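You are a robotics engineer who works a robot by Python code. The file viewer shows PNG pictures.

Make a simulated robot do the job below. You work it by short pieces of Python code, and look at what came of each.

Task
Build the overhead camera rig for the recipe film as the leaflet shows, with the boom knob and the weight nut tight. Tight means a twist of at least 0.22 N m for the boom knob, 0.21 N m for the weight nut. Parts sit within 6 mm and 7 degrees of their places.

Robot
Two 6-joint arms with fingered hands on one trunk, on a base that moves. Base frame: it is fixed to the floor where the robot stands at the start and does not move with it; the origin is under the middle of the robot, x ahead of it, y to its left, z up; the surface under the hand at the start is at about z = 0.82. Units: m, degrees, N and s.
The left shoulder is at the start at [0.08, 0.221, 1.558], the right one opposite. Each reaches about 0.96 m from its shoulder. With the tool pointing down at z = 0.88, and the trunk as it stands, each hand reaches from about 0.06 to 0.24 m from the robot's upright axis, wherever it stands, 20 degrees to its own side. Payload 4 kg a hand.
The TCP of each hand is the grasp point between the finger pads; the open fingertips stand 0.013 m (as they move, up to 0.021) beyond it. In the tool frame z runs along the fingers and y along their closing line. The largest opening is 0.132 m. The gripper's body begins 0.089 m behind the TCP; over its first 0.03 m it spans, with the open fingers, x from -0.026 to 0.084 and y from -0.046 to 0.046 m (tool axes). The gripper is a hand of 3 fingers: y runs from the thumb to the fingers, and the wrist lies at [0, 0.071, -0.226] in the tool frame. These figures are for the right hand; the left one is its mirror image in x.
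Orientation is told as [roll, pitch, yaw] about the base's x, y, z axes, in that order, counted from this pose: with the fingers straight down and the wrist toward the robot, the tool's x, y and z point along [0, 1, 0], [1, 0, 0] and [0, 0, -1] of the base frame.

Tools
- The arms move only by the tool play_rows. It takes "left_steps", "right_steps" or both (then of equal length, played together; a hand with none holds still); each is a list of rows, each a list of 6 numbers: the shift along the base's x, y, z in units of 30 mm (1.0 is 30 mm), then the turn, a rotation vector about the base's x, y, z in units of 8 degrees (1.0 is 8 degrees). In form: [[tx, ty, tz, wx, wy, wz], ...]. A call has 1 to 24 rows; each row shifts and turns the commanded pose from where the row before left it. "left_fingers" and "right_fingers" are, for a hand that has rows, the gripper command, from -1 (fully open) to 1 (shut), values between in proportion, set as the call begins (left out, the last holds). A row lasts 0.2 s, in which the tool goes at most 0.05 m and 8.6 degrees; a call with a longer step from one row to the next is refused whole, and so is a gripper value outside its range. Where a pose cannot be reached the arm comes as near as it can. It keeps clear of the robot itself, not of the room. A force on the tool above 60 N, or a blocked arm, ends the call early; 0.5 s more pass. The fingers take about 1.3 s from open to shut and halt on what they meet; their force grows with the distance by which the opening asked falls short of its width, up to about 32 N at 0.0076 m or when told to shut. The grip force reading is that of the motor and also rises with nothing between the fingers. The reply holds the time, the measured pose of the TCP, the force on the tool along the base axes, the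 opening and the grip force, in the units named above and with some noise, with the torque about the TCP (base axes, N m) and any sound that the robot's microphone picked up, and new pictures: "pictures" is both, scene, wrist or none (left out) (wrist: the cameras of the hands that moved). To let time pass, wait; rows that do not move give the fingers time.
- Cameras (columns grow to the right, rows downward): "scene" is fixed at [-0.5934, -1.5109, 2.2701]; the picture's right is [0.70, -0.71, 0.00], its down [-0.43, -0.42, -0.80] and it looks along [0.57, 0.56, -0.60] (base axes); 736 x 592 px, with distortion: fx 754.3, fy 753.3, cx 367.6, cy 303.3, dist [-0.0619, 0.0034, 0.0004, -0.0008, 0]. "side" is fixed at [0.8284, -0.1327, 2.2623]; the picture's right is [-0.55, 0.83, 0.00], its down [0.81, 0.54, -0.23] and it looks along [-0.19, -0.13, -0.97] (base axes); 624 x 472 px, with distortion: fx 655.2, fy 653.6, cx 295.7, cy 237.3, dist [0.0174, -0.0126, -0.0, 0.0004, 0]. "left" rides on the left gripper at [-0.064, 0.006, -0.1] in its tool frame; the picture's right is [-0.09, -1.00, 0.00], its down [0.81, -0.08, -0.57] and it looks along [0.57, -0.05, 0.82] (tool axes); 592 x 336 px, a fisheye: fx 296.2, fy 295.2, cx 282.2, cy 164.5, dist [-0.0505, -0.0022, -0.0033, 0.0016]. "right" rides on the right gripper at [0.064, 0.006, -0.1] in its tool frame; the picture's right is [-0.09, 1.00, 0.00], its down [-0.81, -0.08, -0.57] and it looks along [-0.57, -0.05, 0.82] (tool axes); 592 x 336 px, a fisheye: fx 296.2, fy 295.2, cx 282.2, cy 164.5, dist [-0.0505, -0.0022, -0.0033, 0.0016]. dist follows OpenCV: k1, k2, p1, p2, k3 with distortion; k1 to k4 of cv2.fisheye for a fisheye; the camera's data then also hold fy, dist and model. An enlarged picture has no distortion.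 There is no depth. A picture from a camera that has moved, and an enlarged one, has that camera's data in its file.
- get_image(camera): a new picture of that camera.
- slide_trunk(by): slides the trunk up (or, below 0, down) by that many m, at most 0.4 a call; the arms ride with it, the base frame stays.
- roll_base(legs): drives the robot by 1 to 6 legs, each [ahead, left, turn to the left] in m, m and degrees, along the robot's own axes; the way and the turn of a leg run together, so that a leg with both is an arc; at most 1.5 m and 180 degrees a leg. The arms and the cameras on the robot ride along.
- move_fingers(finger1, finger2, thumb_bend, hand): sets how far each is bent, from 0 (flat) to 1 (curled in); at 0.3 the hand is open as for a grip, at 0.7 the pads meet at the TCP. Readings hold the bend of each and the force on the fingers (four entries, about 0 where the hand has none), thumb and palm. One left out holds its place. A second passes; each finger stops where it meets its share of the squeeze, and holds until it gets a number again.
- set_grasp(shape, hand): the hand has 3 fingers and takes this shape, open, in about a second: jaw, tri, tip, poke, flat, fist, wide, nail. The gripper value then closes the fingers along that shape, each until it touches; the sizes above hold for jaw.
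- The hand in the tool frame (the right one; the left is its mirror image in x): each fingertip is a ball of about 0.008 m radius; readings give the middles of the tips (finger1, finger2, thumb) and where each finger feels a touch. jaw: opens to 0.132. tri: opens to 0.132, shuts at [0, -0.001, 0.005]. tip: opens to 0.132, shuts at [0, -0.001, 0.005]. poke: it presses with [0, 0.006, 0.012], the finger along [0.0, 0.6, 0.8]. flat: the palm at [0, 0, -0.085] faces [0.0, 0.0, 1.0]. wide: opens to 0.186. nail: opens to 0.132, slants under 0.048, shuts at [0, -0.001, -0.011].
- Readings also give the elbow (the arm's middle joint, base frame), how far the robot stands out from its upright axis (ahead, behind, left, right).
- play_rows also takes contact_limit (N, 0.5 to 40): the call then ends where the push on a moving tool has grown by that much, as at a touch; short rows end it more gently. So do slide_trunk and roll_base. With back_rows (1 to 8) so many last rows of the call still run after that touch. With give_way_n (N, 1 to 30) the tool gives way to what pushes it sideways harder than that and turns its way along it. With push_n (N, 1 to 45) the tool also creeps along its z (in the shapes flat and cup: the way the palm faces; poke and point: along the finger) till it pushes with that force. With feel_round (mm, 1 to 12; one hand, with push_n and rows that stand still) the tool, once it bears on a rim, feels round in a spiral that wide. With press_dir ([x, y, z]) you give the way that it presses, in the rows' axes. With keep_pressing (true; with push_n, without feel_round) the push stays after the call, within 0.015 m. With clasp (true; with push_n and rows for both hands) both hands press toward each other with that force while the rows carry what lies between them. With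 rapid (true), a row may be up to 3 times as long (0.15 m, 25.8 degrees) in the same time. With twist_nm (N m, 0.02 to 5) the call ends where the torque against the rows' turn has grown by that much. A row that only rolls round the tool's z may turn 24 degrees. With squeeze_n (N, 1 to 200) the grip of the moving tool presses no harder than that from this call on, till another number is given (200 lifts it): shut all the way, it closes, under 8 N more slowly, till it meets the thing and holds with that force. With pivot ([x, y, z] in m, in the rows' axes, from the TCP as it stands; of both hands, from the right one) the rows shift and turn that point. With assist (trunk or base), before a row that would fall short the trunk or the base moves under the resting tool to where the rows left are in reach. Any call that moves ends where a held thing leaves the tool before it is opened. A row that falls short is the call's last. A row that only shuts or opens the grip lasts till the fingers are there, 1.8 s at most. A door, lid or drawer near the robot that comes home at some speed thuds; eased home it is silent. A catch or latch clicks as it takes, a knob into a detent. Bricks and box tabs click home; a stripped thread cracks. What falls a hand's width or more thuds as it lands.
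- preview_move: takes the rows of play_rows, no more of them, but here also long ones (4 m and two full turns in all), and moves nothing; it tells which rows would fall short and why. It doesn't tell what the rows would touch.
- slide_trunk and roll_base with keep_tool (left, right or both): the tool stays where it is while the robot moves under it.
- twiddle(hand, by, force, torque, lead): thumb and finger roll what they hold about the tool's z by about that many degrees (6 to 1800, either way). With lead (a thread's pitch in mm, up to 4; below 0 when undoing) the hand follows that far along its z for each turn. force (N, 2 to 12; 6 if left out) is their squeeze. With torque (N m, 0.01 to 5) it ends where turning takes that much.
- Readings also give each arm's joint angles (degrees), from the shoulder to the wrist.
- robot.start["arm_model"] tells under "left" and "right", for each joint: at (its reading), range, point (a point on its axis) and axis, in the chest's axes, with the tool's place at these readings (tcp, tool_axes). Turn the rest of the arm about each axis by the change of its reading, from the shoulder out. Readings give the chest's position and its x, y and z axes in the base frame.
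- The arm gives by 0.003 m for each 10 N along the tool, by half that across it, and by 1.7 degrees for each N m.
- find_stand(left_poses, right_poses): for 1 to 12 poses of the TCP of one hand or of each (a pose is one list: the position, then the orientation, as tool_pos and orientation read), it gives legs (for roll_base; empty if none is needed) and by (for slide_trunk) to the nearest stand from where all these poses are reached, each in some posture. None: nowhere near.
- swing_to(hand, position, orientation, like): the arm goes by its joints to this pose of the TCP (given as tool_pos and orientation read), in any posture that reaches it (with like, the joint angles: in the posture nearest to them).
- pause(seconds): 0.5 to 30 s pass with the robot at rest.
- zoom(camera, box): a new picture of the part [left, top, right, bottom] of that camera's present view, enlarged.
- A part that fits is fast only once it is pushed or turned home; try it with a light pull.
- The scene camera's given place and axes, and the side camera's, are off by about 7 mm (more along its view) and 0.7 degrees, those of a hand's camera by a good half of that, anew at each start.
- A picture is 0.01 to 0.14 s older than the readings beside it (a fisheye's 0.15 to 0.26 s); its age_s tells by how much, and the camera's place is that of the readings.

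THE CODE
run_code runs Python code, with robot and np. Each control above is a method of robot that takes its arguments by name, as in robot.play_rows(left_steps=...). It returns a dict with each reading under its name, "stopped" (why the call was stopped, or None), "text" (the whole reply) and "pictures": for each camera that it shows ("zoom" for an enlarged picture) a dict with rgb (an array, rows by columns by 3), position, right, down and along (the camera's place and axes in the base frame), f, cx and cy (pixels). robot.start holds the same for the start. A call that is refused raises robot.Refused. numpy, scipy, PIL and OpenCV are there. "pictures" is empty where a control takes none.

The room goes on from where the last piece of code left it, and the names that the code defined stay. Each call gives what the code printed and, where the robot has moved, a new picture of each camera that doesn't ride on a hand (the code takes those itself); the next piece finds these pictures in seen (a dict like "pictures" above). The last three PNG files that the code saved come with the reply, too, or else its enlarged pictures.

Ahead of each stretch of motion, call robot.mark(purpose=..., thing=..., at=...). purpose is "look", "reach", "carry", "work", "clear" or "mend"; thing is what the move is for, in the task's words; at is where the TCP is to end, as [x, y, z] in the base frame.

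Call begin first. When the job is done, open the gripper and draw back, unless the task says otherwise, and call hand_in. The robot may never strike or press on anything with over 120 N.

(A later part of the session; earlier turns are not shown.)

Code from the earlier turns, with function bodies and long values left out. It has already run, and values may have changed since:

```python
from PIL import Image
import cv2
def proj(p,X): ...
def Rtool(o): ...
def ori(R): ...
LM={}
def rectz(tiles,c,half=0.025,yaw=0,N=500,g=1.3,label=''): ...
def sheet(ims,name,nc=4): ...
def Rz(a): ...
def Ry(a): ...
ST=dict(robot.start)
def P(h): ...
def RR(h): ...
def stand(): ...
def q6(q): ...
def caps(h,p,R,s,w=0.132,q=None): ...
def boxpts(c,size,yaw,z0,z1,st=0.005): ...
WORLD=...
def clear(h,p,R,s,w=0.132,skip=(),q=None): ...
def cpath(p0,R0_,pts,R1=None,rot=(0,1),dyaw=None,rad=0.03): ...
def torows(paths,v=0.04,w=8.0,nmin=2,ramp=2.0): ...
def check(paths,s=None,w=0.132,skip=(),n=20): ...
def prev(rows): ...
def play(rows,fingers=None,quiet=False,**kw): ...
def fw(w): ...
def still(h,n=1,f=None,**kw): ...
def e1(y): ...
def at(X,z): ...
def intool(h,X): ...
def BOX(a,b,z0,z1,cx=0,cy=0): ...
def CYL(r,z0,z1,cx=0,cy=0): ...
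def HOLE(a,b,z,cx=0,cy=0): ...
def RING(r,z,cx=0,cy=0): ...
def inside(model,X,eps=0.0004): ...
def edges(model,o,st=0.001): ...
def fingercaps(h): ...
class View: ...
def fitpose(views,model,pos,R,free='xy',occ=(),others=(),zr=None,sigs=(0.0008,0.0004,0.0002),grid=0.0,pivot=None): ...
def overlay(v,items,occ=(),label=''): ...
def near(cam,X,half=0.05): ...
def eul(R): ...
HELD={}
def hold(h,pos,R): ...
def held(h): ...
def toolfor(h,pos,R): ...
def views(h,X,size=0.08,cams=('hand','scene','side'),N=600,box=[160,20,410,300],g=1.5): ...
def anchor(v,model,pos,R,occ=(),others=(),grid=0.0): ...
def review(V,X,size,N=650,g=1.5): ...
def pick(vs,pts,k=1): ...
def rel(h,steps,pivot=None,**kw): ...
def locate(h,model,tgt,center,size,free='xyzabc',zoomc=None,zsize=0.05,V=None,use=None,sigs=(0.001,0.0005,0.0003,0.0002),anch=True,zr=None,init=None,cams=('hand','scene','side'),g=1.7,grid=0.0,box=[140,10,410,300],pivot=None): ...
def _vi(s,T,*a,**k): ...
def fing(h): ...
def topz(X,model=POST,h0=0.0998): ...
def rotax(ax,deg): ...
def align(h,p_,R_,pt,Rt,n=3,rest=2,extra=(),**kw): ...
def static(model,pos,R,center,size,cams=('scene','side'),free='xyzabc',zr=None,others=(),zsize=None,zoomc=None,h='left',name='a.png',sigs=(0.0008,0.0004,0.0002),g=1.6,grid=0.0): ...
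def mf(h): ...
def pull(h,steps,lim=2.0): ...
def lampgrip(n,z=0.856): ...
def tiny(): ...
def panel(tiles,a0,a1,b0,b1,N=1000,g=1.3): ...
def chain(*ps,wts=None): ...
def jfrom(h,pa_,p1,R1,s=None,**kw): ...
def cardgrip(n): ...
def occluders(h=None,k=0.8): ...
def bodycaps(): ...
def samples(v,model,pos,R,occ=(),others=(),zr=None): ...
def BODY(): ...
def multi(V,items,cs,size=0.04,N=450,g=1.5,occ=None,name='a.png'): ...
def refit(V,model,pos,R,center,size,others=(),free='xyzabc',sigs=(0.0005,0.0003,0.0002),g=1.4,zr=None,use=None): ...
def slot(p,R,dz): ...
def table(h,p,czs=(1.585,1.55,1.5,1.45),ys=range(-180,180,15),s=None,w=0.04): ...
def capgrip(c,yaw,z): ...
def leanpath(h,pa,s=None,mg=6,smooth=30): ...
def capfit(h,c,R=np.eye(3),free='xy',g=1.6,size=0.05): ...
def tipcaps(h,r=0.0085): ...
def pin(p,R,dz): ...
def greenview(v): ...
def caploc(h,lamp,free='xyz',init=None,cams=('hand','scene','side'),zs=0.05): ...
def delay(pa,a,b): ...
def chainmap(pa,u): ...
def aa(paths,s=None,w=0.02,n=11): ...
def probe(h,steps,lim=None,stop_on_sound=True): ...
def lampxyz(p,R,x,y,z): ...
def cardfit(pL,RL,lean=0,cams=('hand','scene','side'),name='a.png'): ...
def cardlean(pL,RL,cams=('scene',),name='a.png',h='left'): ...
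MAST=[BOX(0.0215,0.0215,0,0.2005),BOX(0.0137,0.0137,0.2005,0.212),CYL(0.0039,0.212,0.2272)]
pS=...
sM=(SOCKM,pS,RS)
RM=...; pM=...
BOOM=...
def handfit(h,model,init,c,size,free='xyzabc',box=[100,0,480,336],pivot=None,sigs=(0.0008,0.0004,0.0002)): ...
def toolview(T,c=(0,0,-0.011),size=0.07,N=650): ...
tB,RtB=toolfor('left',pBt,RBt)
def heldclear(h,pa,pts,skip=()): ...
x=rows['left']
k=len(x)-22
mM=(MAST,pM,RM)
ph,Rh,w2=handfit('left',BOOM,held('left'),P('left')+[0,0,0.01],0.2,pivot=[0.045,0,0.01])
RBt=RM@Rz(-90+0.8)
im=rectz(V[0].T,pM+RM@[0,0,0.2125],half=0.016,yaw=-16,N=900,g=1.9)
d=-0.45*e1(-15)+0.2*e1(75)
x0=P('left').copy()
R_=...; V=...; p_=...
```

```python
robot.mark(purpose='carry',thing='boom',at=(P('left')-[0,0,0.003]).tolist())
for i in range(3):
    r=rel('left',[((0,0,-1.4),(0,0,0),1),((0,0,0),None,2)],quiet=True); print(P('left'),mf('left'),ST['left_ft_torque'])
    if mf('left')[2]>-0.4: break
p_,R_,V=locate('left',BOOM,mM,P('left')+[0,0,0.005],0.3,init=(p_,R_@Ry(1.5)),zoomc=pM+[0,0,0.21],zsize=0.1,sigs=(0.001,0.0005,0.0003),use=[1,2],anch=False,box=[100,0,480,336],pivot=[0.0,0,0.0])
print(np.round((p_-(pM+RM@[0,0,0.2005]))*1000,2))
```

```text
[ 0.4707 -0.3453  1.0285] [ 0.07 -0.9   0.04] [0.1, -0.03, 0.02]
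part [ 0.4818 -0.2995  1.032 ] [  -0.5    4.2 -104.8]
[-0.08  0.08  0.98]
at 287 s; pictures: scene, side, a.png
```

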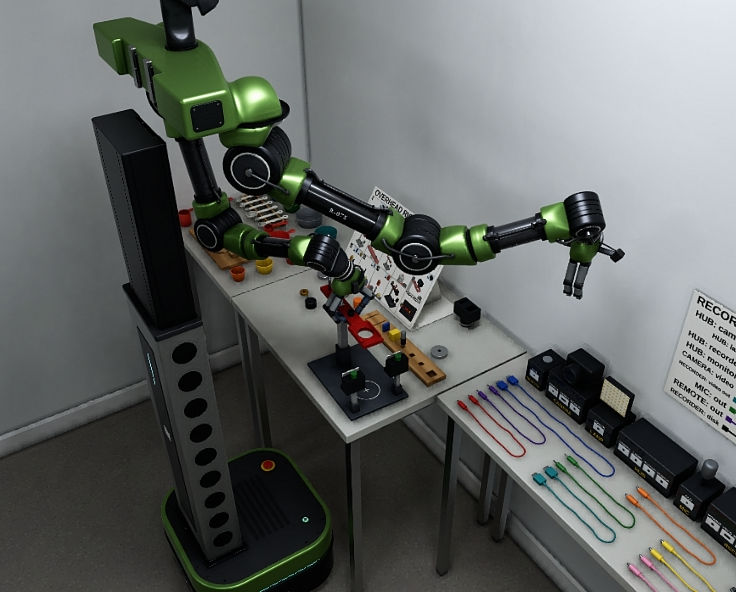

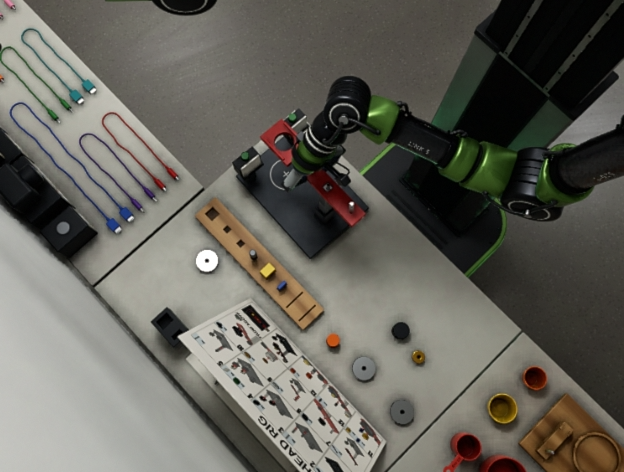

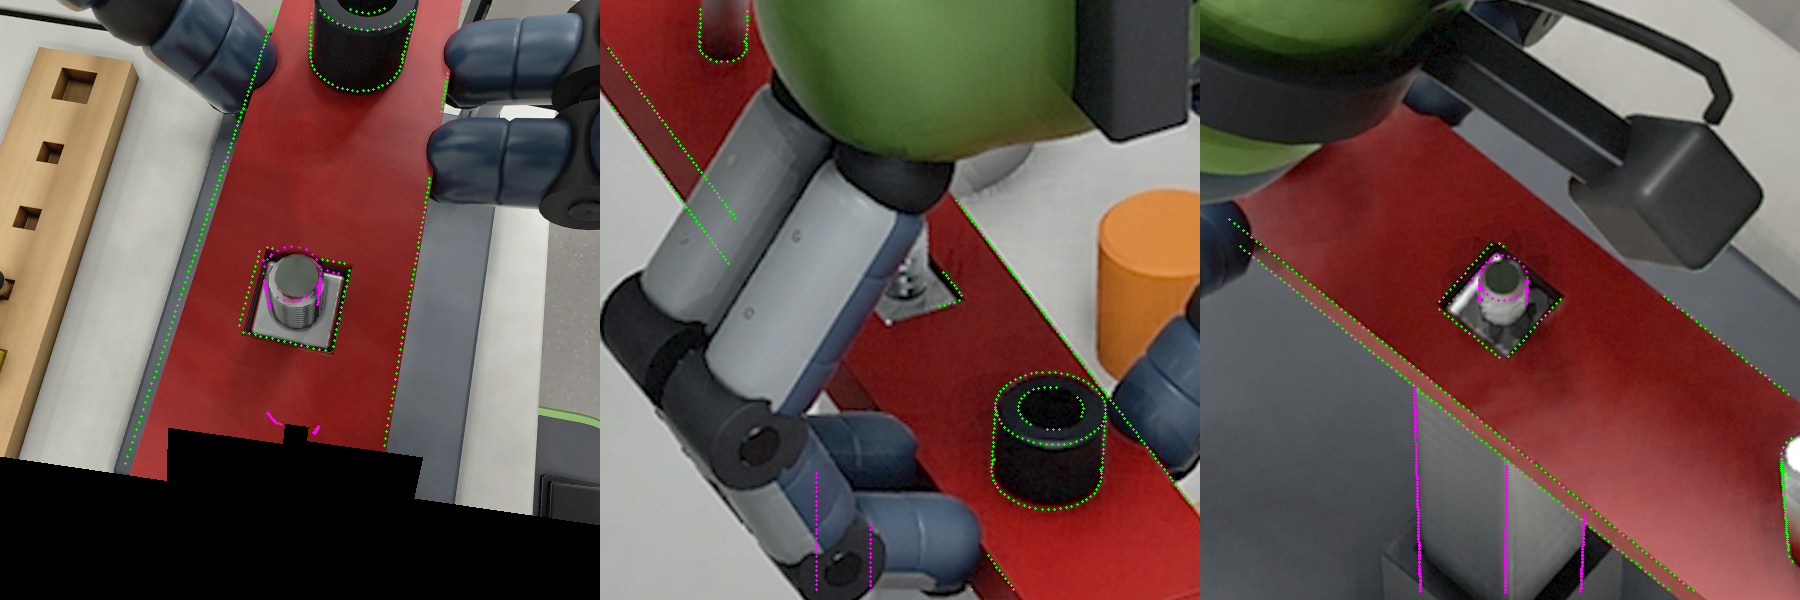

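```python
ax=e1(-104.8+90)
for ang,dz in((3.5,-0.9),(2.0,-0.9),(1.5,-0.9)):
    r=rel('left',[((0,0,dz),ax*ang,2),((0,0,0),None,2)],quiet=True); T_=np.array(ST['left_ft_torque'])@ax; F_=mf('left')
    print(P('left'),ST['left_orientation'],F_,round(T_,3),'moment on hand about shoulder',round(T_-0.035*F_[2],3))
    if T_-0.035*F_[2]<0.02: break
p_,R_,V=locate('left',BOOM,mM,P('left')+[0,0,0.005],0.3,init=(p_,R_@Ry(2)),zoomc=pM+[0,0,0.21],zsize=0.1,sigs=(0.0015,0.001,0.0005,0.0003),use=[1,2],anch=False,box=[100,0,480,336],pivot=[0.0,0,0.0])
print(np.round((p_-(pM+RM@[0,0,0.2005]))*1000,2))
```

```text
[ 0.4695 -0.3444  1.0282] [-2.2, -0.8, 165.1] [ 0.14 -0.68  1.59] 0.003 moment on hand about shoulder -0.053
part [ 0.4814 -0.2996  1.032 ] [  -0.3    4.7 -104.8]
[-0.46 -0.05  1.02]
at 288 s; pictures: scene, side, a.png
```

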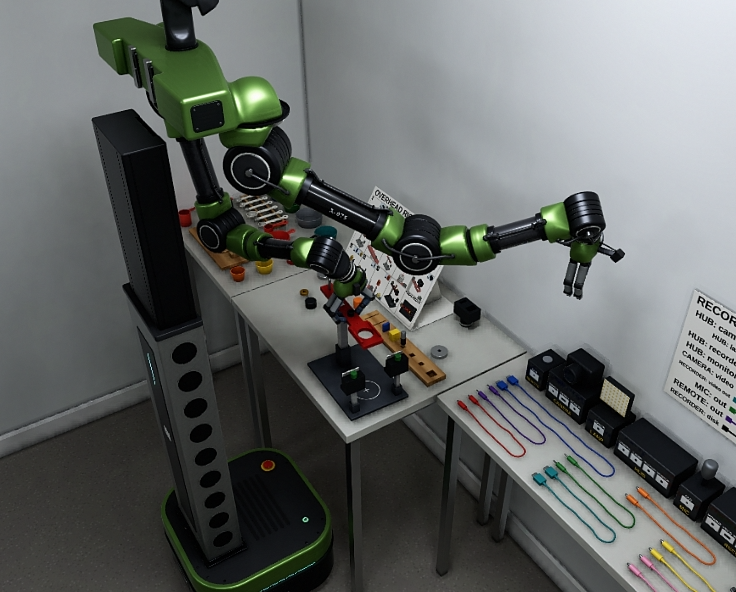

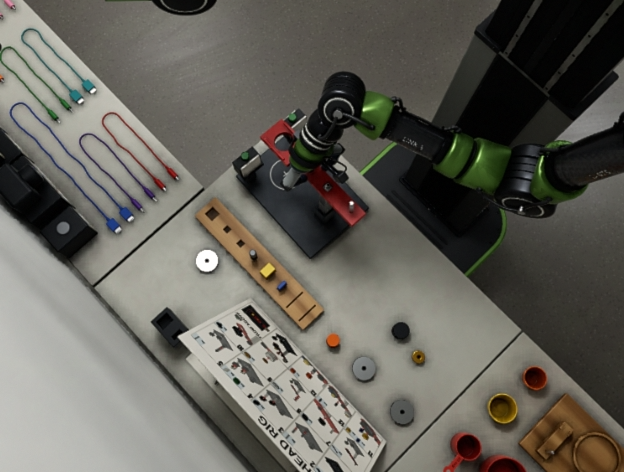

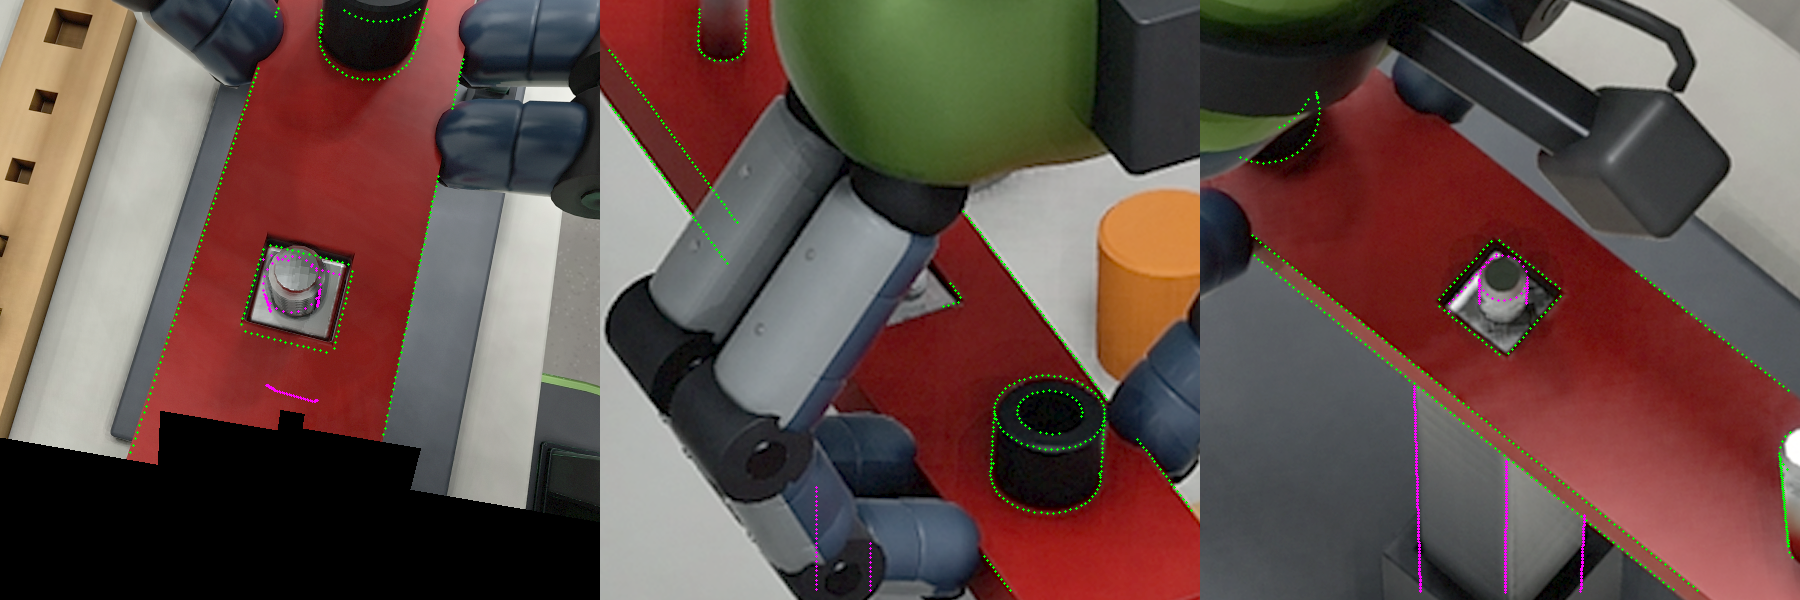

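```python
KNOB=[CYL(0.018,0,0.0212),RING(0.0172,0.0222)]
pK,RK,ims=static(KNOB,at(LM['knob'],0.818),np.eye(3),at(LM['knob'],0.83),0.07,name=None,free='xy',zsize=0.055,g=2.0)
robot.mark(purpose='clear',thing='boom',at=(P('left')+[0,0,0.06]).tolist())
r=rel('left',[((0,0,0.9),None,1),((0,0,0),None,3)],fingers={'left':fw(0.047)}); fing('left')
pB,RB,im2=static(BOOM,p_,R_,p_+R_@[0.04,0,0.01],0.3,name=None,sigs=(0.001,0.0005,0.0003),others=[mM])
sheet(ims+im2,'a.png',2)
```

```text
static [ 0.6043 -0.0179  0.818 ] [0. 0. 0.]
t 289.9 stopped None
 left [0.4704, -0.3455, 1.0273] [-2.2, -0.9, 165.1] F[0.0, 0.6, 0.1] T[0.02, 0.02, -0.01] w 0.0469 g 0.0
 left_mean force: [0.0, -0.23, -0.28] | right_mean force: [-0.2, 0.04, -0.1] | left joints allow a turn about the tool's z of: [40.0, -50.0]
  tips [[-0.012, 0.0313, -0.0114], [0.0118, 0.0307, -0.01], [0.0007, -0.0331, -0.0122]] forces [0.0, 0.1, 0.0, 0.0, 0.1, 0.0] bend [0.6, 0.59, 0.48]
static [ 0.4812 -0.3003  1.0321] [   0.2    4.8 -104.7]
at 290 s; pictures: scene, side, a.png
```

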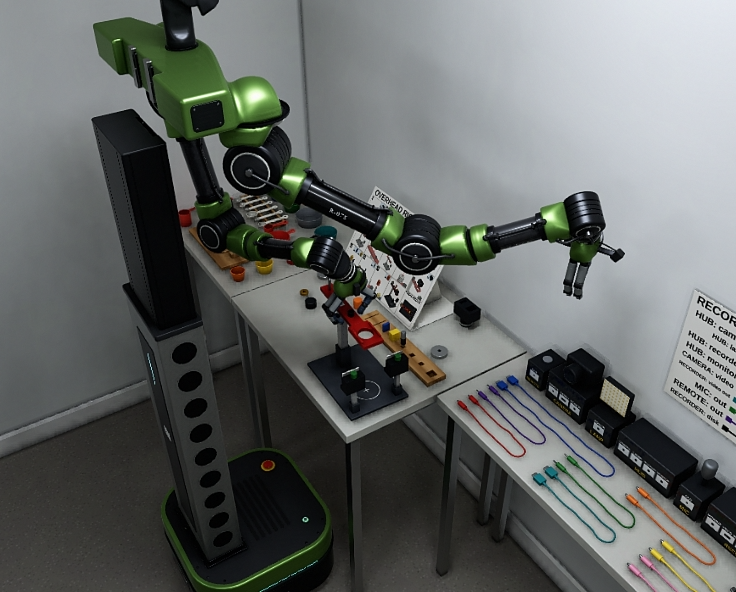

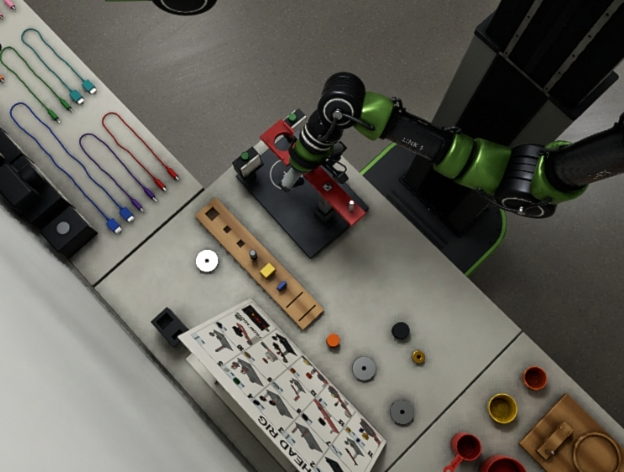

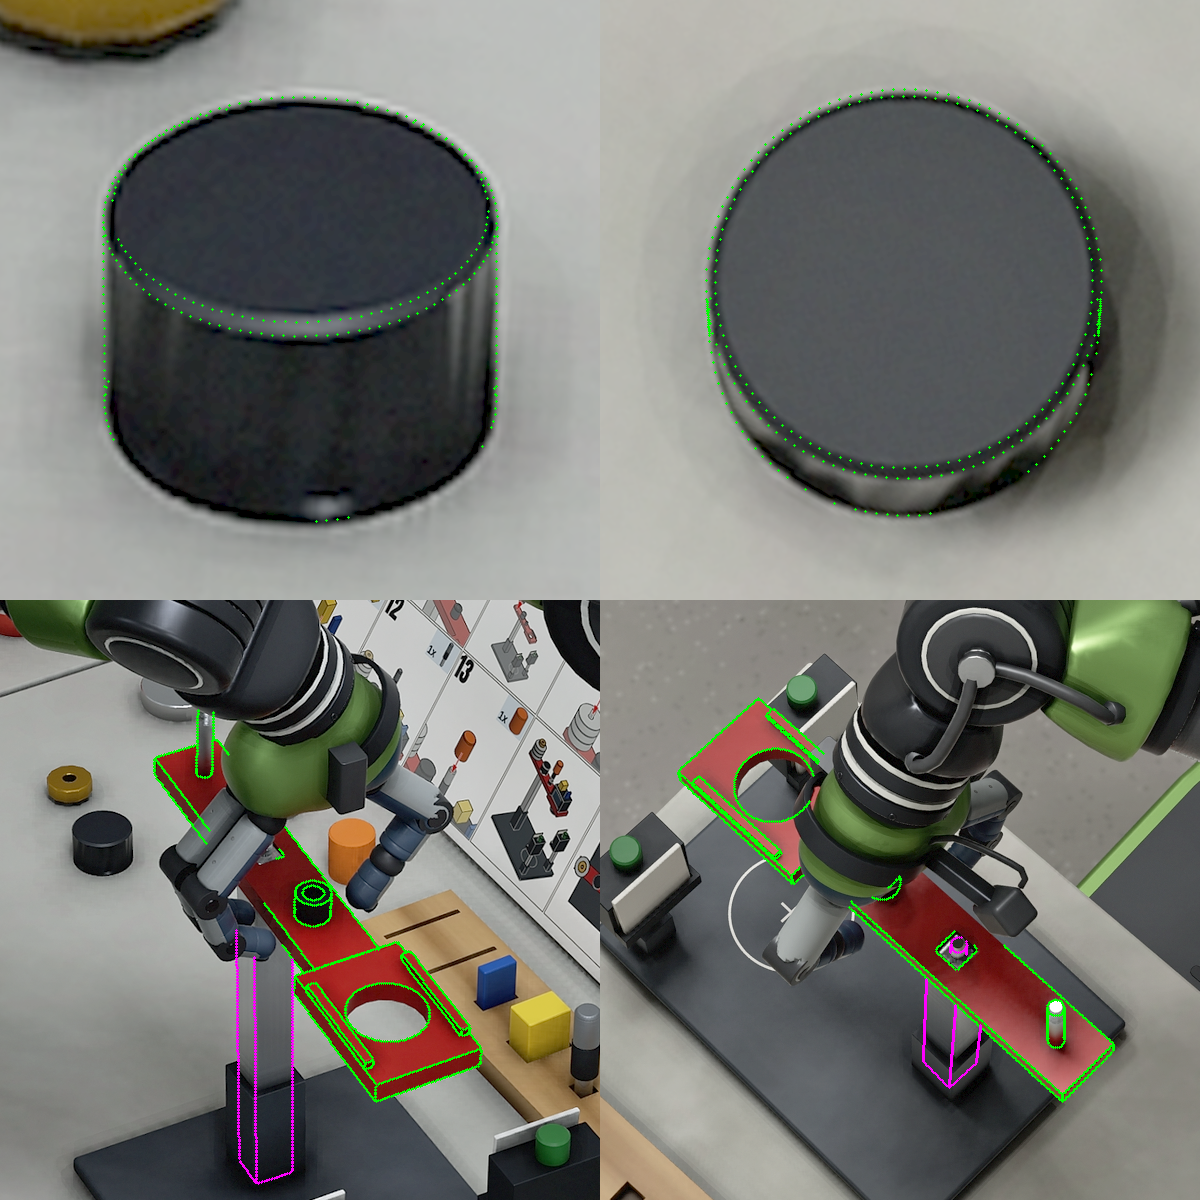

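```python
SHAPE={'left':'nail','right':'jaw'}
_caps0=globals().get('_caps0',caps)
def caps(h,p,R,s,w=0.132,q=None):
    C=_caps0(h,p,R,s,w,q)
    if SHAPE[h]=='nail' and w<0.05:
        C=[c for c in C if c[0] not in('finger','tip')]; sg=1 if h=='right' else -1; T=lambda x,y,z:p+R@np.array([x*sg,y,z]); y=w/2+0.008
        for x,sy in((0.012,1),(-0.012,1),(0,-1)):
            ky=y+(0.04 if sy>0 else 0.05)
            C+=[('finger',T(x,sy*0.03,-0.1),T(x,sy*ky,-0.052),0.012),('finger',T(x,sy*ky,-0.052),T(x,sy*(y+0.021),-0.022),0.01),('tip',T(x,sy*(y+0.021),-0.022),T(x,sy*y,-0.009),0.009)]
    return C
def tipcaps(h,r=0.0085):
    C=[];p=P(h);R=RR(h)
    for t in ST[h+'_fingertips']:
        t=np.array(t); sy=1 if abs(t[0])>0.006 else -1
        if t[2]<-0.005: C+=[(p+R@t,p+R@(t+[0,sy*0.021,-0.012]),r),(p+R@(t+[0,sy*0.021,-0.012]),p+R@(t+[0,sy*0.045,-0.042]),r*1.2),(p+R@(t+[0,sy*0.045,-0.042]),p+R@np.array([t[0],sy*0.03,-0.1]),r*1.4)]
        else: C+=[(p+R@t,p+R@(t+[0,sy*0.03,-0.035]),r),(p+R@(t+[0,sy*0.03,-0.035]),p+R@np.array([t[0],sy*0.03,-0.1]),r*1.4)]
    return C
def occluders(h=None,k=0.8): return tipcaps('left',0.0095)+tipcaps('right',0.0095)
def fingercaps(h): return tipcaps(h,0.012)
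def boomworld(p,R):
    X=np.vstack([boxpts((0,0),(0.178,0.036),0,0,0.012,0.004),boxpts((0.13,0),(0.084,0.058),0,0,0.015,0.005),boxpts((0.052,0),(0.018,0.018),0,0.012,0.026,0.004),boxpts((-0.068,0),(0.008,0.008),0,0.012,0.058,0.004)])
    WORLD['boom']=p+X@R.T
boomworld(pB,RB)
YK=-155
gK=at(pK-0.0008*e1(YK),0.8235)
pa=cpath(P('left'),RR('left'),[P('left')+[0,0,0.055],[0.585,-0.26,1.075],[0.60,-0.08,0.93],at(gK,0.875),gK],Rtool([0,0,YK]),rot=(0.15,0.8),rad=[0.03,0.06,0.06,0.025])
check({'left':pa},w=0.046,skip=('knob',)); print([clear('left',*pa[i],stand(),0.046,('knob',)) for i in range(0,201,14)])
rows=torows({'left':pa},0.036,8); prev(rows); tiny()
```

```text
left clear (0.003, 'tip', 'boom', 0) margin 24.0 Dmax 0.596 zmin 0.824 maxjump 7.0 end [ -17.  -12.   81.  -42.  -51. -103.]
arm-arm 0.146
[(0.003, 'tip', 'boom'), (0.02, 'tip', 'boom'), (0.024, 'tip', 'mast'), (0.022, 'tip', 'mast'), (0.006, 'finger', 'boom'), (0.006, 'finger', 'boom'), (0.004, 'finger', 'boom'), (0.005, 'finger', 'boom'), (0.018, 'finger', 'boom'), (0.043, 'finger', 'boom'), (0.073, 'wrist', 'boom'), (0.085, 'wrist', 'boom'), (0.091, 'tip', 'nut'), (0.054, 'tip', 'nut'), (0.027, 'tip', 'nut')]
17 rows; every row is in reach
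left fingertips at the last pose, as now bent (base frame): [[0.571, -0.019, 0.834], [0.581, -0.041, 0.833], [0.634, -0.003, 0.835]]
at 290 s; pictures: scene, side, t.png
```

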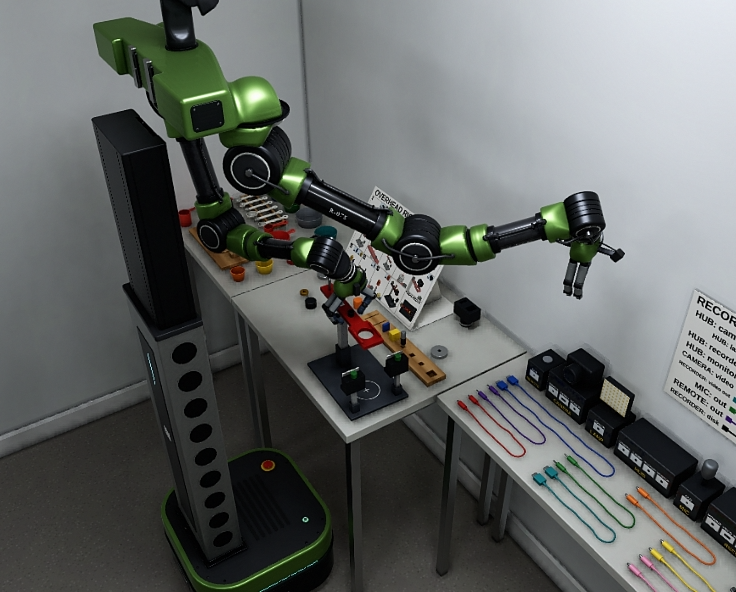

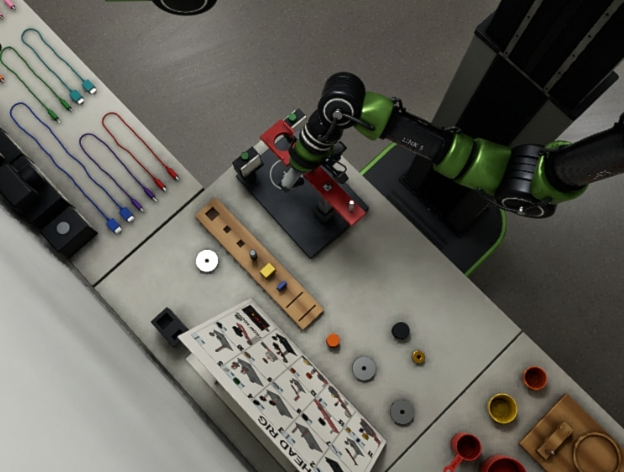

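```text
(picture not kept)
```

```python
pa=cpath(P('left'),RR('left'),[P('left')+[0,0,0.075],[0.56,-0.22,1.125],[0.60,-0.06,0.97],at(gK,0.88),gK],Rtool([0,0,YK]),rot=(0.15,0.8),rad=[0.04,0.07,0.06,0.025])
cl=[clear('left',*pa[i],stand(),0.046,('knob',)) for i in range(0,201,8)]; print(cl); check({'left':pa},w=0.046,skip=('knob',))
rows=torows({'left':pa},0.038,8); prev(rows)
if min(c[0] for c in cl[2:])>0.018:
    robot.mark(purpose='reach',thing='boom knob',at=gK.tolist())
    r=play({'left':np.vstack([rows['left'],np.zeros((2,6))])}); fing('left')
    ph,Rh,ims=static(KNOB,pK,np.eye(3),pK+[0,0,0.012],0.1,cams=('hand',),free='xy',name=None,zsize=0.09)
    print(intool('left',ph),intool('left',pK)); sheet(ims,'a.png')
else: tiny()
```

```text
[(0.003, 'tip', 'boom'), (0.013, 'tip', 'boom'), (0.027, 'tip', 'boom'), (0.044, 'tip', 'boom'), (0.051, 'tip', 'mast'), (0.041, 'tip', 'boom'), (0.027, 'tip', 'boom'), (0.022, 'tip', 'boom'), (0.022, 'tip', 'boom'), (0.021, 'tip', 'boom'), (0.027, 'tip', 'boom'), (0.034, 'finger', 'boom'), (0.044, 'finger', 'boom'), (0.047, 'finger', 'boom'), (0.055, 'finger', 'boom'), (0.062, 'finger', 'boom'), (0.072, 'finger', 'boom'), (0.085, 'finger', 'boom'), (0.099, 'finger', 'boom'), (0.115, 'wrist', 'boom'), (0.117, 'wrist', 'boom'), (0.097, 'tip', 'nut'), (0.073, 'tip', 'nut'), (0.051, 'tip', 'nut'), (0.034, 'tip', 'nut'), (0.021, 'finger', 'nut')]
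left clear (0.003, 'tip', 'boom', 0) margin 20.5 Dmax 0.596 zmin 0.824 maxjump 7.0 end [ -17.  -12.   81.  -42.  -51. -103.]
arm-arm 0.129
18 rows; every row is in reach
left fingertips at the last pose, as now bent (base frame): [[0.571, -0.019, 0.834], [0.581, -0.041, 0.833], [0.634, -0.003, 0.835]]
t 294.1 stopped None
 left [0.6029, -0.0186, 0.8227] [-0.2, 0.3, -155.2] F[-0.2, -0.1, 0.4] T[-0.03, 0.02, 0.02] w 0.0469 g 0.0
 left_mean force: [0.14, 0.23, -0.8] | right_mean force: [-0.18, 0.13, -0.13] | left joints allow a turn about the tool's z of: [30.0, -310.0]
  tips [[-0.012, 0.0313, -0.0114], [0.0118, 0.0307, -0.01], [0.0007, -0.0331, -0.0122]] forces [0.0, 0.1, 0.0, 0.0, 0.1, 0.1] bend [0.6, 0.59, 0.48]
static [ 0.6025 -0.0167  0.818 ] [0. 0. 0.]
[-1.85 -0.45  4.71] [-0.04 -1.57  4.71]
at 294 s; pictures: scene, side, a.png
```

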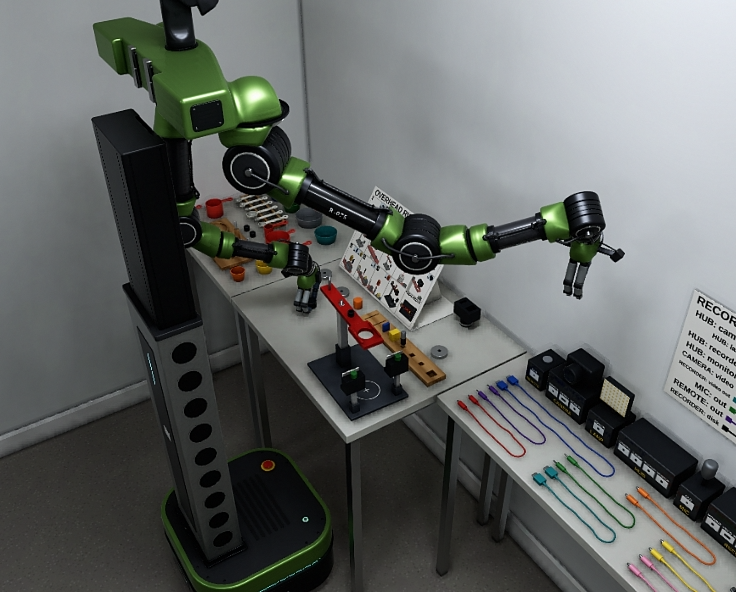

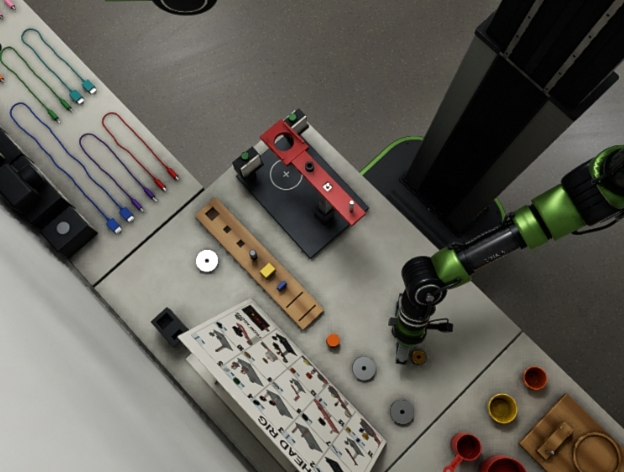

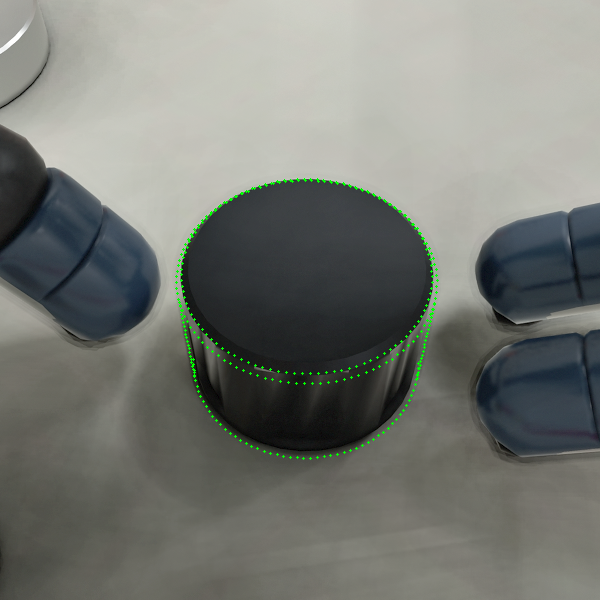

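```python
d=RR('left')@np.array([-1.0,-1.2,0])
r=rel('left',[(d,None,1),((0,0,0),None,4)],fingers={'left':1},squeeze_n=10); fing('left')
hold('left',pK,np.eye(3))
ph,Rh,w0=handfit('left',KNOB,(pK,np.eye(3)),pK+[0,0,0.012],0.09,free='xy'); hold('left',ph,Rh)
pB,RB,im2=static(BOOM,pB,RB,pB+RB@[0.04,0,0.01],0.3,name=None,sigs=(0.0005,0.0003),others=[mM])
MAST=[BOX(0.0215,0.0215,0,0.2005),BOX(0.0137,0.0137,0.2005,0.212),CYL(0.0039,0.212,0.2260),RING(0.0031,0.2268)]
pM,RM,ims=static(MAST,pM,RM@Rz(1.2),at(pS,0.97),0.24,name=None,zoomc=at(pS,1.05),zsize=0.04,zr=(0.9,1.2),sigs=(0.0005,0.0003),others=[sM,(BOOM,pB,RB)],free='xyabc')
STUD=[CYL(0.0039,-0.013,-0.001),RING(0.0031,0)]
pT,RT,im3=static(STUD,pM+RM@[0,0,0.2268],RM,at(pS,1.05),0.04,name=None,free='xyz',sigs=(0.0004,0.0002)); print(np.round((pT-pM-RM@[0,0,0.2268])*1000,2))
mM=(MAST,pM,RM); sheet(ims+im3+[cv2.resize(overlay(w0,[(KNOB,ph,Rh)]),(600,600))],'a.png',3)
```

```text
t 295.7 stopped None
 left [0.6044, -0.017, 0.8218] [-0.2, 0.3, -155.2] F[0.8, -0.5, 0.1] T[0.0, -0.01, -0.01] w 0.0289 g 7.2
 left_mean force: [-0.36, 0.07, 0.03] | left_touch: [[-0.0061, 0.0155, -0.0119], [0.0098, 0.0183, -0.0111], [0.0001, -0.0156, -0.0137]] | right_mean force: [0.11, 0.05, -0.08] | left joints allow a turn about the tool's z of: [30.0, -310.0]
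  tips [[-0.0119, 0.0193, -0.0108], [0.0117, 0.0239, -0.0105], [0.0007, -0.0228, -0.0126]] forces [0.8, 2.2, 0.1, 0.0, 3.1, 0.1] bend [0.69, 0.65, 0.48]
in tool [ 1.9  -0.57  3.8 ] [0. 0. 0.]
static [ 0.4811 -0.3003  1.0321] [   0.     4.8 -104.6]
static [ 0.4836 -0.2976  0.8305] [  0.9  -0.3 -17. ]
static [ 0.4813 -0.3007  1.0566] [  0.9  -0.3 -17. ]
[-0.1   0.01 -0.63]
at 296 s; pictures: scene, side, a.png
```

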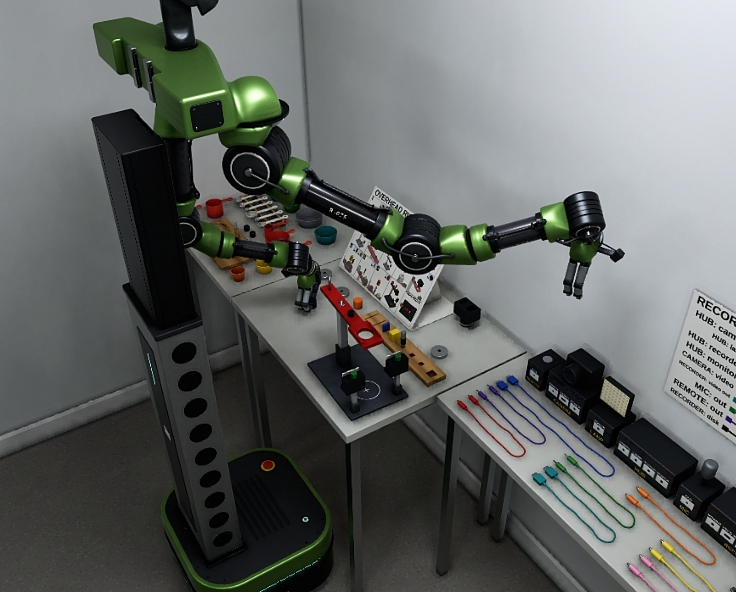

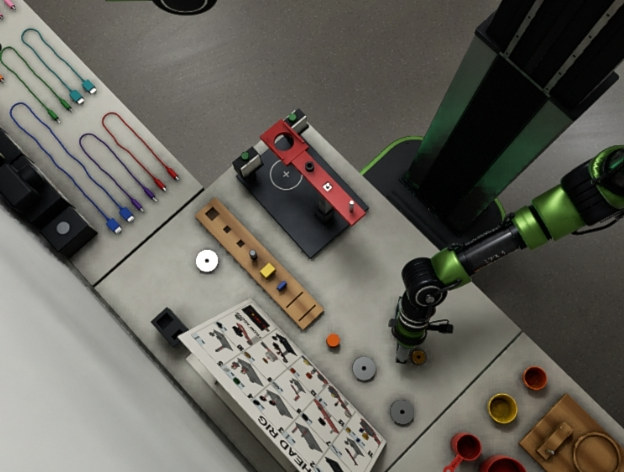

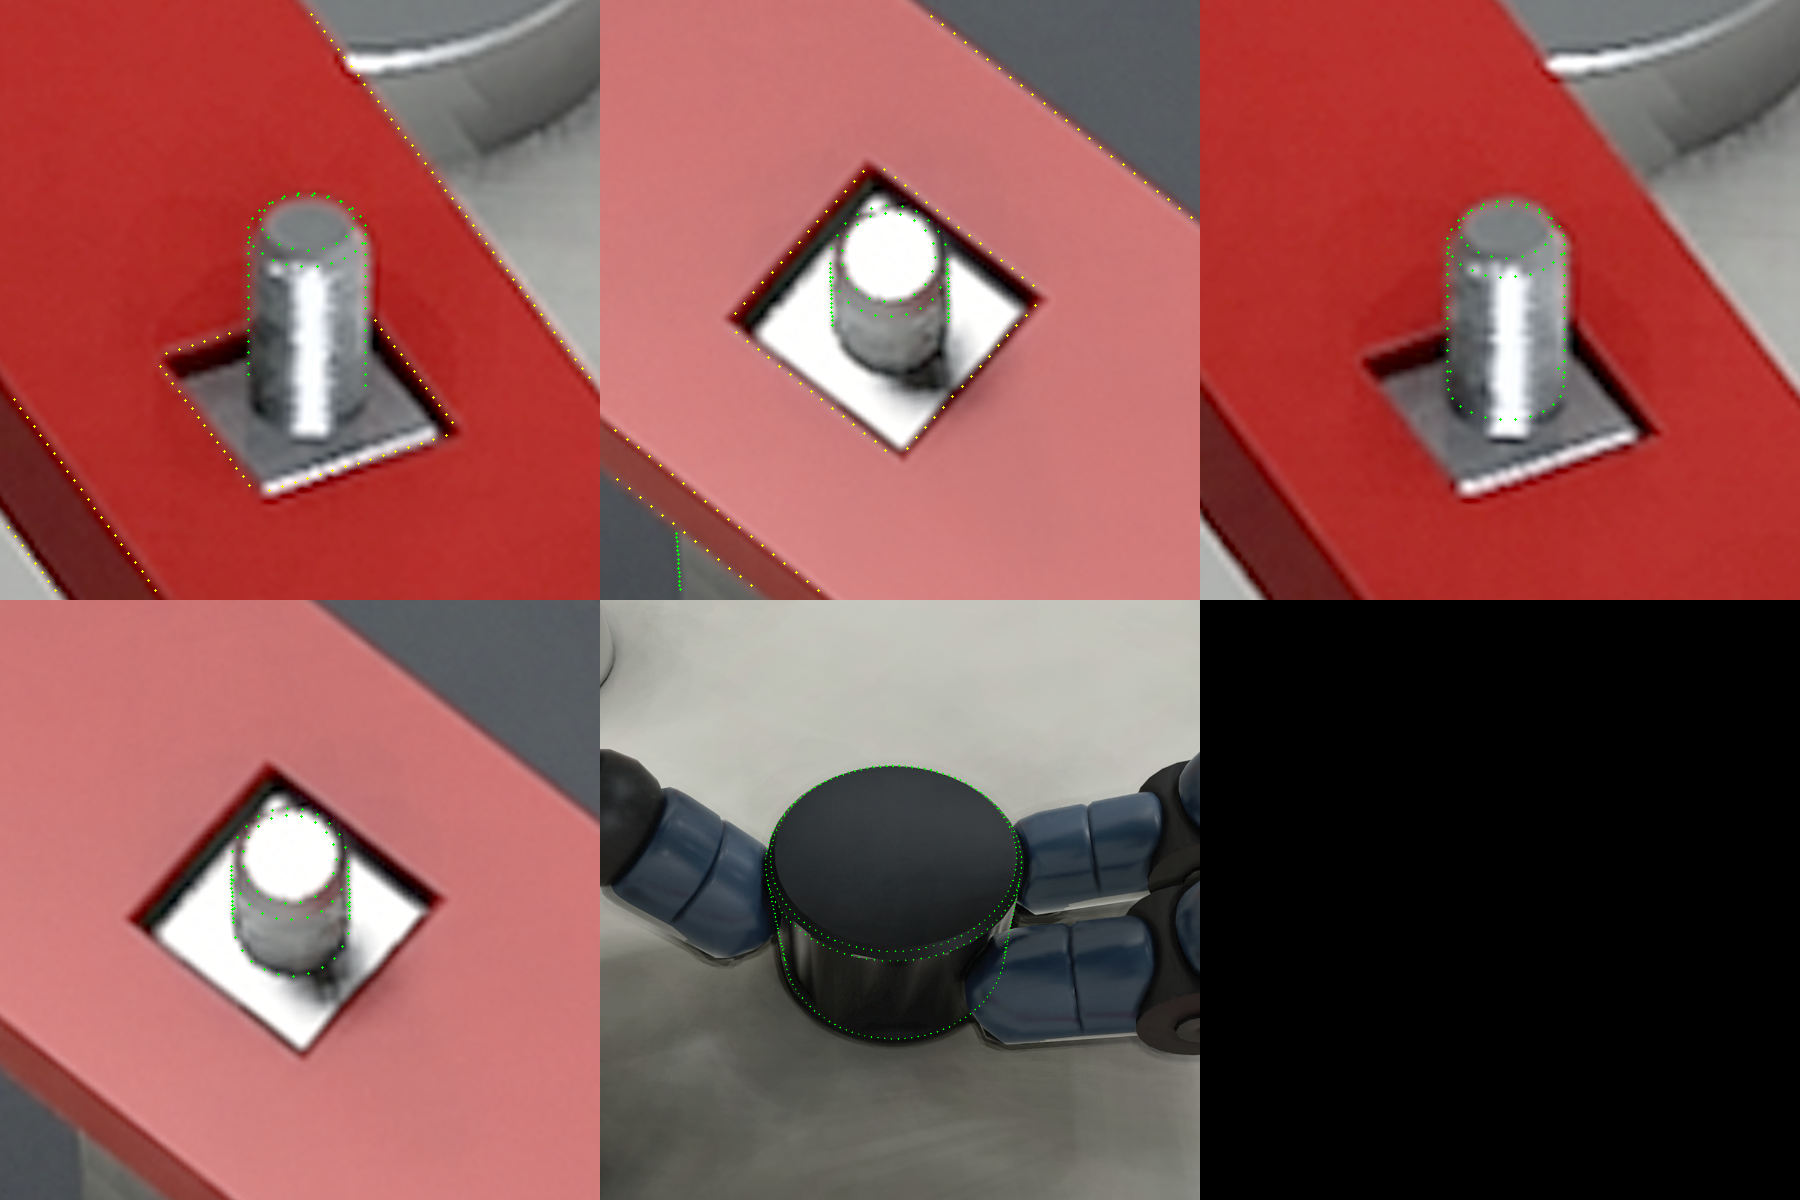

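```python
KNOB=[CYL(0.0179,0,0.0208),RING(0.0166,0.0222)]
ph,Rh,w0=handfit('left',KNOB,(ph,np.eye(3)),pK+[0,0,0.012],0.09,free='xyz',sigs=(0.0004,0.0002,0.0001))
pk2,_,ims=static(KNOB,pK,np.eye(3),at(pK,0.83),0.08,name=None,free='xy',zsize=0.08,g=2.0); print(intool('left',pk2))
im=overlay(w0,[(KNOB,ph,Rh)],tipcaps('left'))
for t in ST['left_fingertips']:
    X=P('left')+RR('left')@np.array(t); uv=proj(w0.p,X); cv2.circle(im,tuple(np.round(uv).astype(int).tolist()),int(w0.p['f']*0.008/np.linalg.norm(X-w0.p['position'])),(255,255,0),1)
sheet([im],'a.png'); sheet(ims,'c.png')
```

```text
in tool [ 0.87 -0.54  2.37] [0. 0. 0.]
static [ 0.6044 -0.0183  0.818 ] [0. 0. 0.]
[1.19 0.58 3.79]
at 296 s; pictures: a.png, c.png
```

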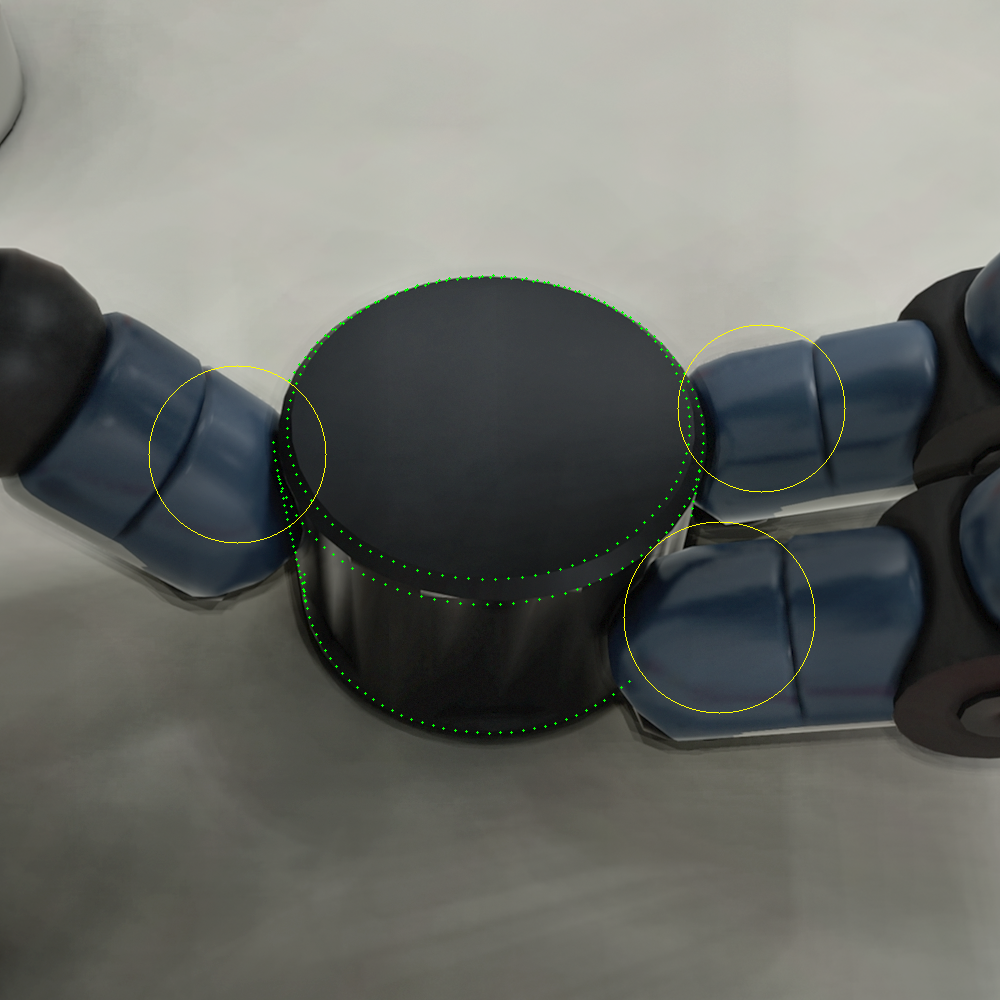

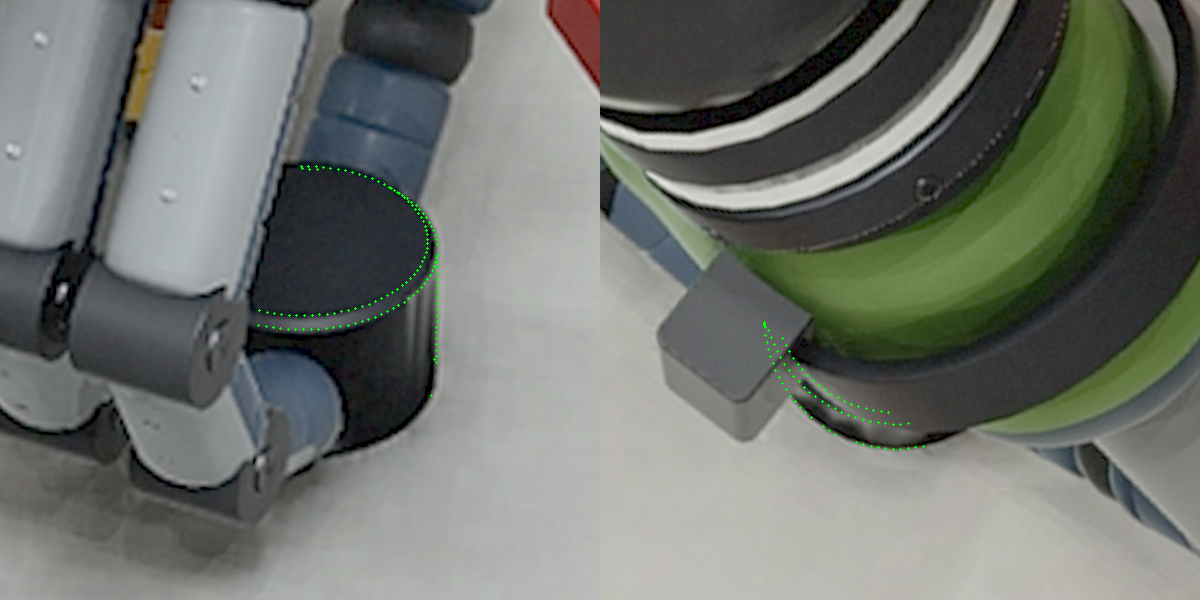

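```python
HELD['left']=(np.array([0.0012,-0.0003,0.0035]),RR('left').T@np.eye(3))
WORLD.pop('knob',None)
tK,RtK=toolfor('left',pT+[0,0,0.006],np.eye(3)); print(tK,ori(RtK))
pa=cpath(P('left'),RR('left'),[P('left')+[0,0,0.06],[0.61,-0.20,1.06],[0.55,-0.315,1.095],at(tK,1.09),tK],RtK,rad=[0.04,0.08,0.04,0.018])
cl=[clear('left',*pa[i],stand(),0.03) for i in range(0,201,8)]; print(cl); check({'left':pa},w=0.03)
rows=torows({'left':pa},0.036,8,ramp=2.5); prev(rows)
if min(c[0] for c in cl[1:-2])>0.018:
    robot.mark(purpose='carry',thing='boom knob',at=tK.tolist())
    r=play({'left':np.vstack([rows['left'],np.zeros((2,6))])}); fing('left')
    bB=(BOOM,pB,RB)
    p_,R_,V=locate('left',KNOB,bB,pT+[0,0,0.005],0.12,zoomc=pT+[0,0,0.008],zsize=0.08,sigs=(0.0008,0.0004,0.0002),box=[100,0,480,336],pivot=[0,0,0.015],free='xyzab')
    print(np.round((p_-pT)*1000,2),intool('left',p_))
else: tiny()
```

```text
[ 0.48055656 -0.29974114  1.06614225] [  -0.2    0.3 -155.2]
[(0.022, 'finger', 'nut'), (0.034, 'tip', 'nut'), (0.048, 'tip', 'nut'), (0.068, 'tip', 'nut'), (0.088, 'tip', 'nut'), (0.103, 'wrist', 'boom'), (0.095, 'wrist', 'boom'), (0.088, 'wrist', 'boom'), (0.084, 'wrist', 'boom'), (0.068, 'finger', 'boom'), (0.054, 'finger', 'boom'), (0.043, 'finger', 'boom'), (0.035, 'finger', 'boom'), (0.035, 'finger', 'boom'), (0.035, 'finger', 'boom'), (0.029, 'finger', 'boom'), (0.024, 'finger', 'boom'), (0.028, 'finger', 'boom'), (0.03, 'finger', 'boom'), (0.038, 'finger', 'boom'), (0.049, 'tip', 'boom'), (0.045, 'tip', 'mast'), (0.037, 'tip', 'mast'), (0.034, 'tip', 'mast'), (0.031, 'tip', 'mast'), (0.015, 'tip', 'mast')]
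left clear (0.015, 'tip', 'mast', 200) margin 2.0 Dmax 0.598 zmin 0.822 maxjump 6.0 end [ -64.    8.  101.  -43. -111.  -95.]
arm-arm 0.141
17 rows; every row is in reach
left fingertips at the last pose, as now bent (base frame): [[0.459, -0.296, 1.079], [0.465, -0.319, 1.079], [0.502, -0.289, 1.081]]
t 299.9 stopped None
 left [0.4802, -0.2981, 1.0681] [0.0, 0.1, -155.2] F[-0.5, -0.5, -0.5] T[-0.02, -0.02, 0.0] w 0.0266 g 10.0
 left_mean force: [-0.06, -0.45, -0.57] | left_touch: [[-0.0069, 0.0126, -0.0095], [0.0114, 0.0166, -0.0107], [0.0, -0.0163, -0.0132]] | right_mean force: [0.03, 0.21, -0.49] | left joints allow a turn about the tool's z of: [80.0, 0.0]
  tips [[-0.0119, 0.0178, -0.0111], [0.0114, 0.0227, -0.0108], [0.0004, -0.022, -0.0117]] forces [2.7, 4.9, 0.0, 0.1, 7.9, 0.0] bend [0.7, 0.66, 0.48]
anchor [0.1  0.61 0.  ]
part [ 0.4816 -0.3022  1.065 ] [ 0.5 -2.5 -0. ]
[ 0.28 -1.52  8.33] [4.32 0.44 3.13]
at 300 s; pictures: scene, side, a.png
```

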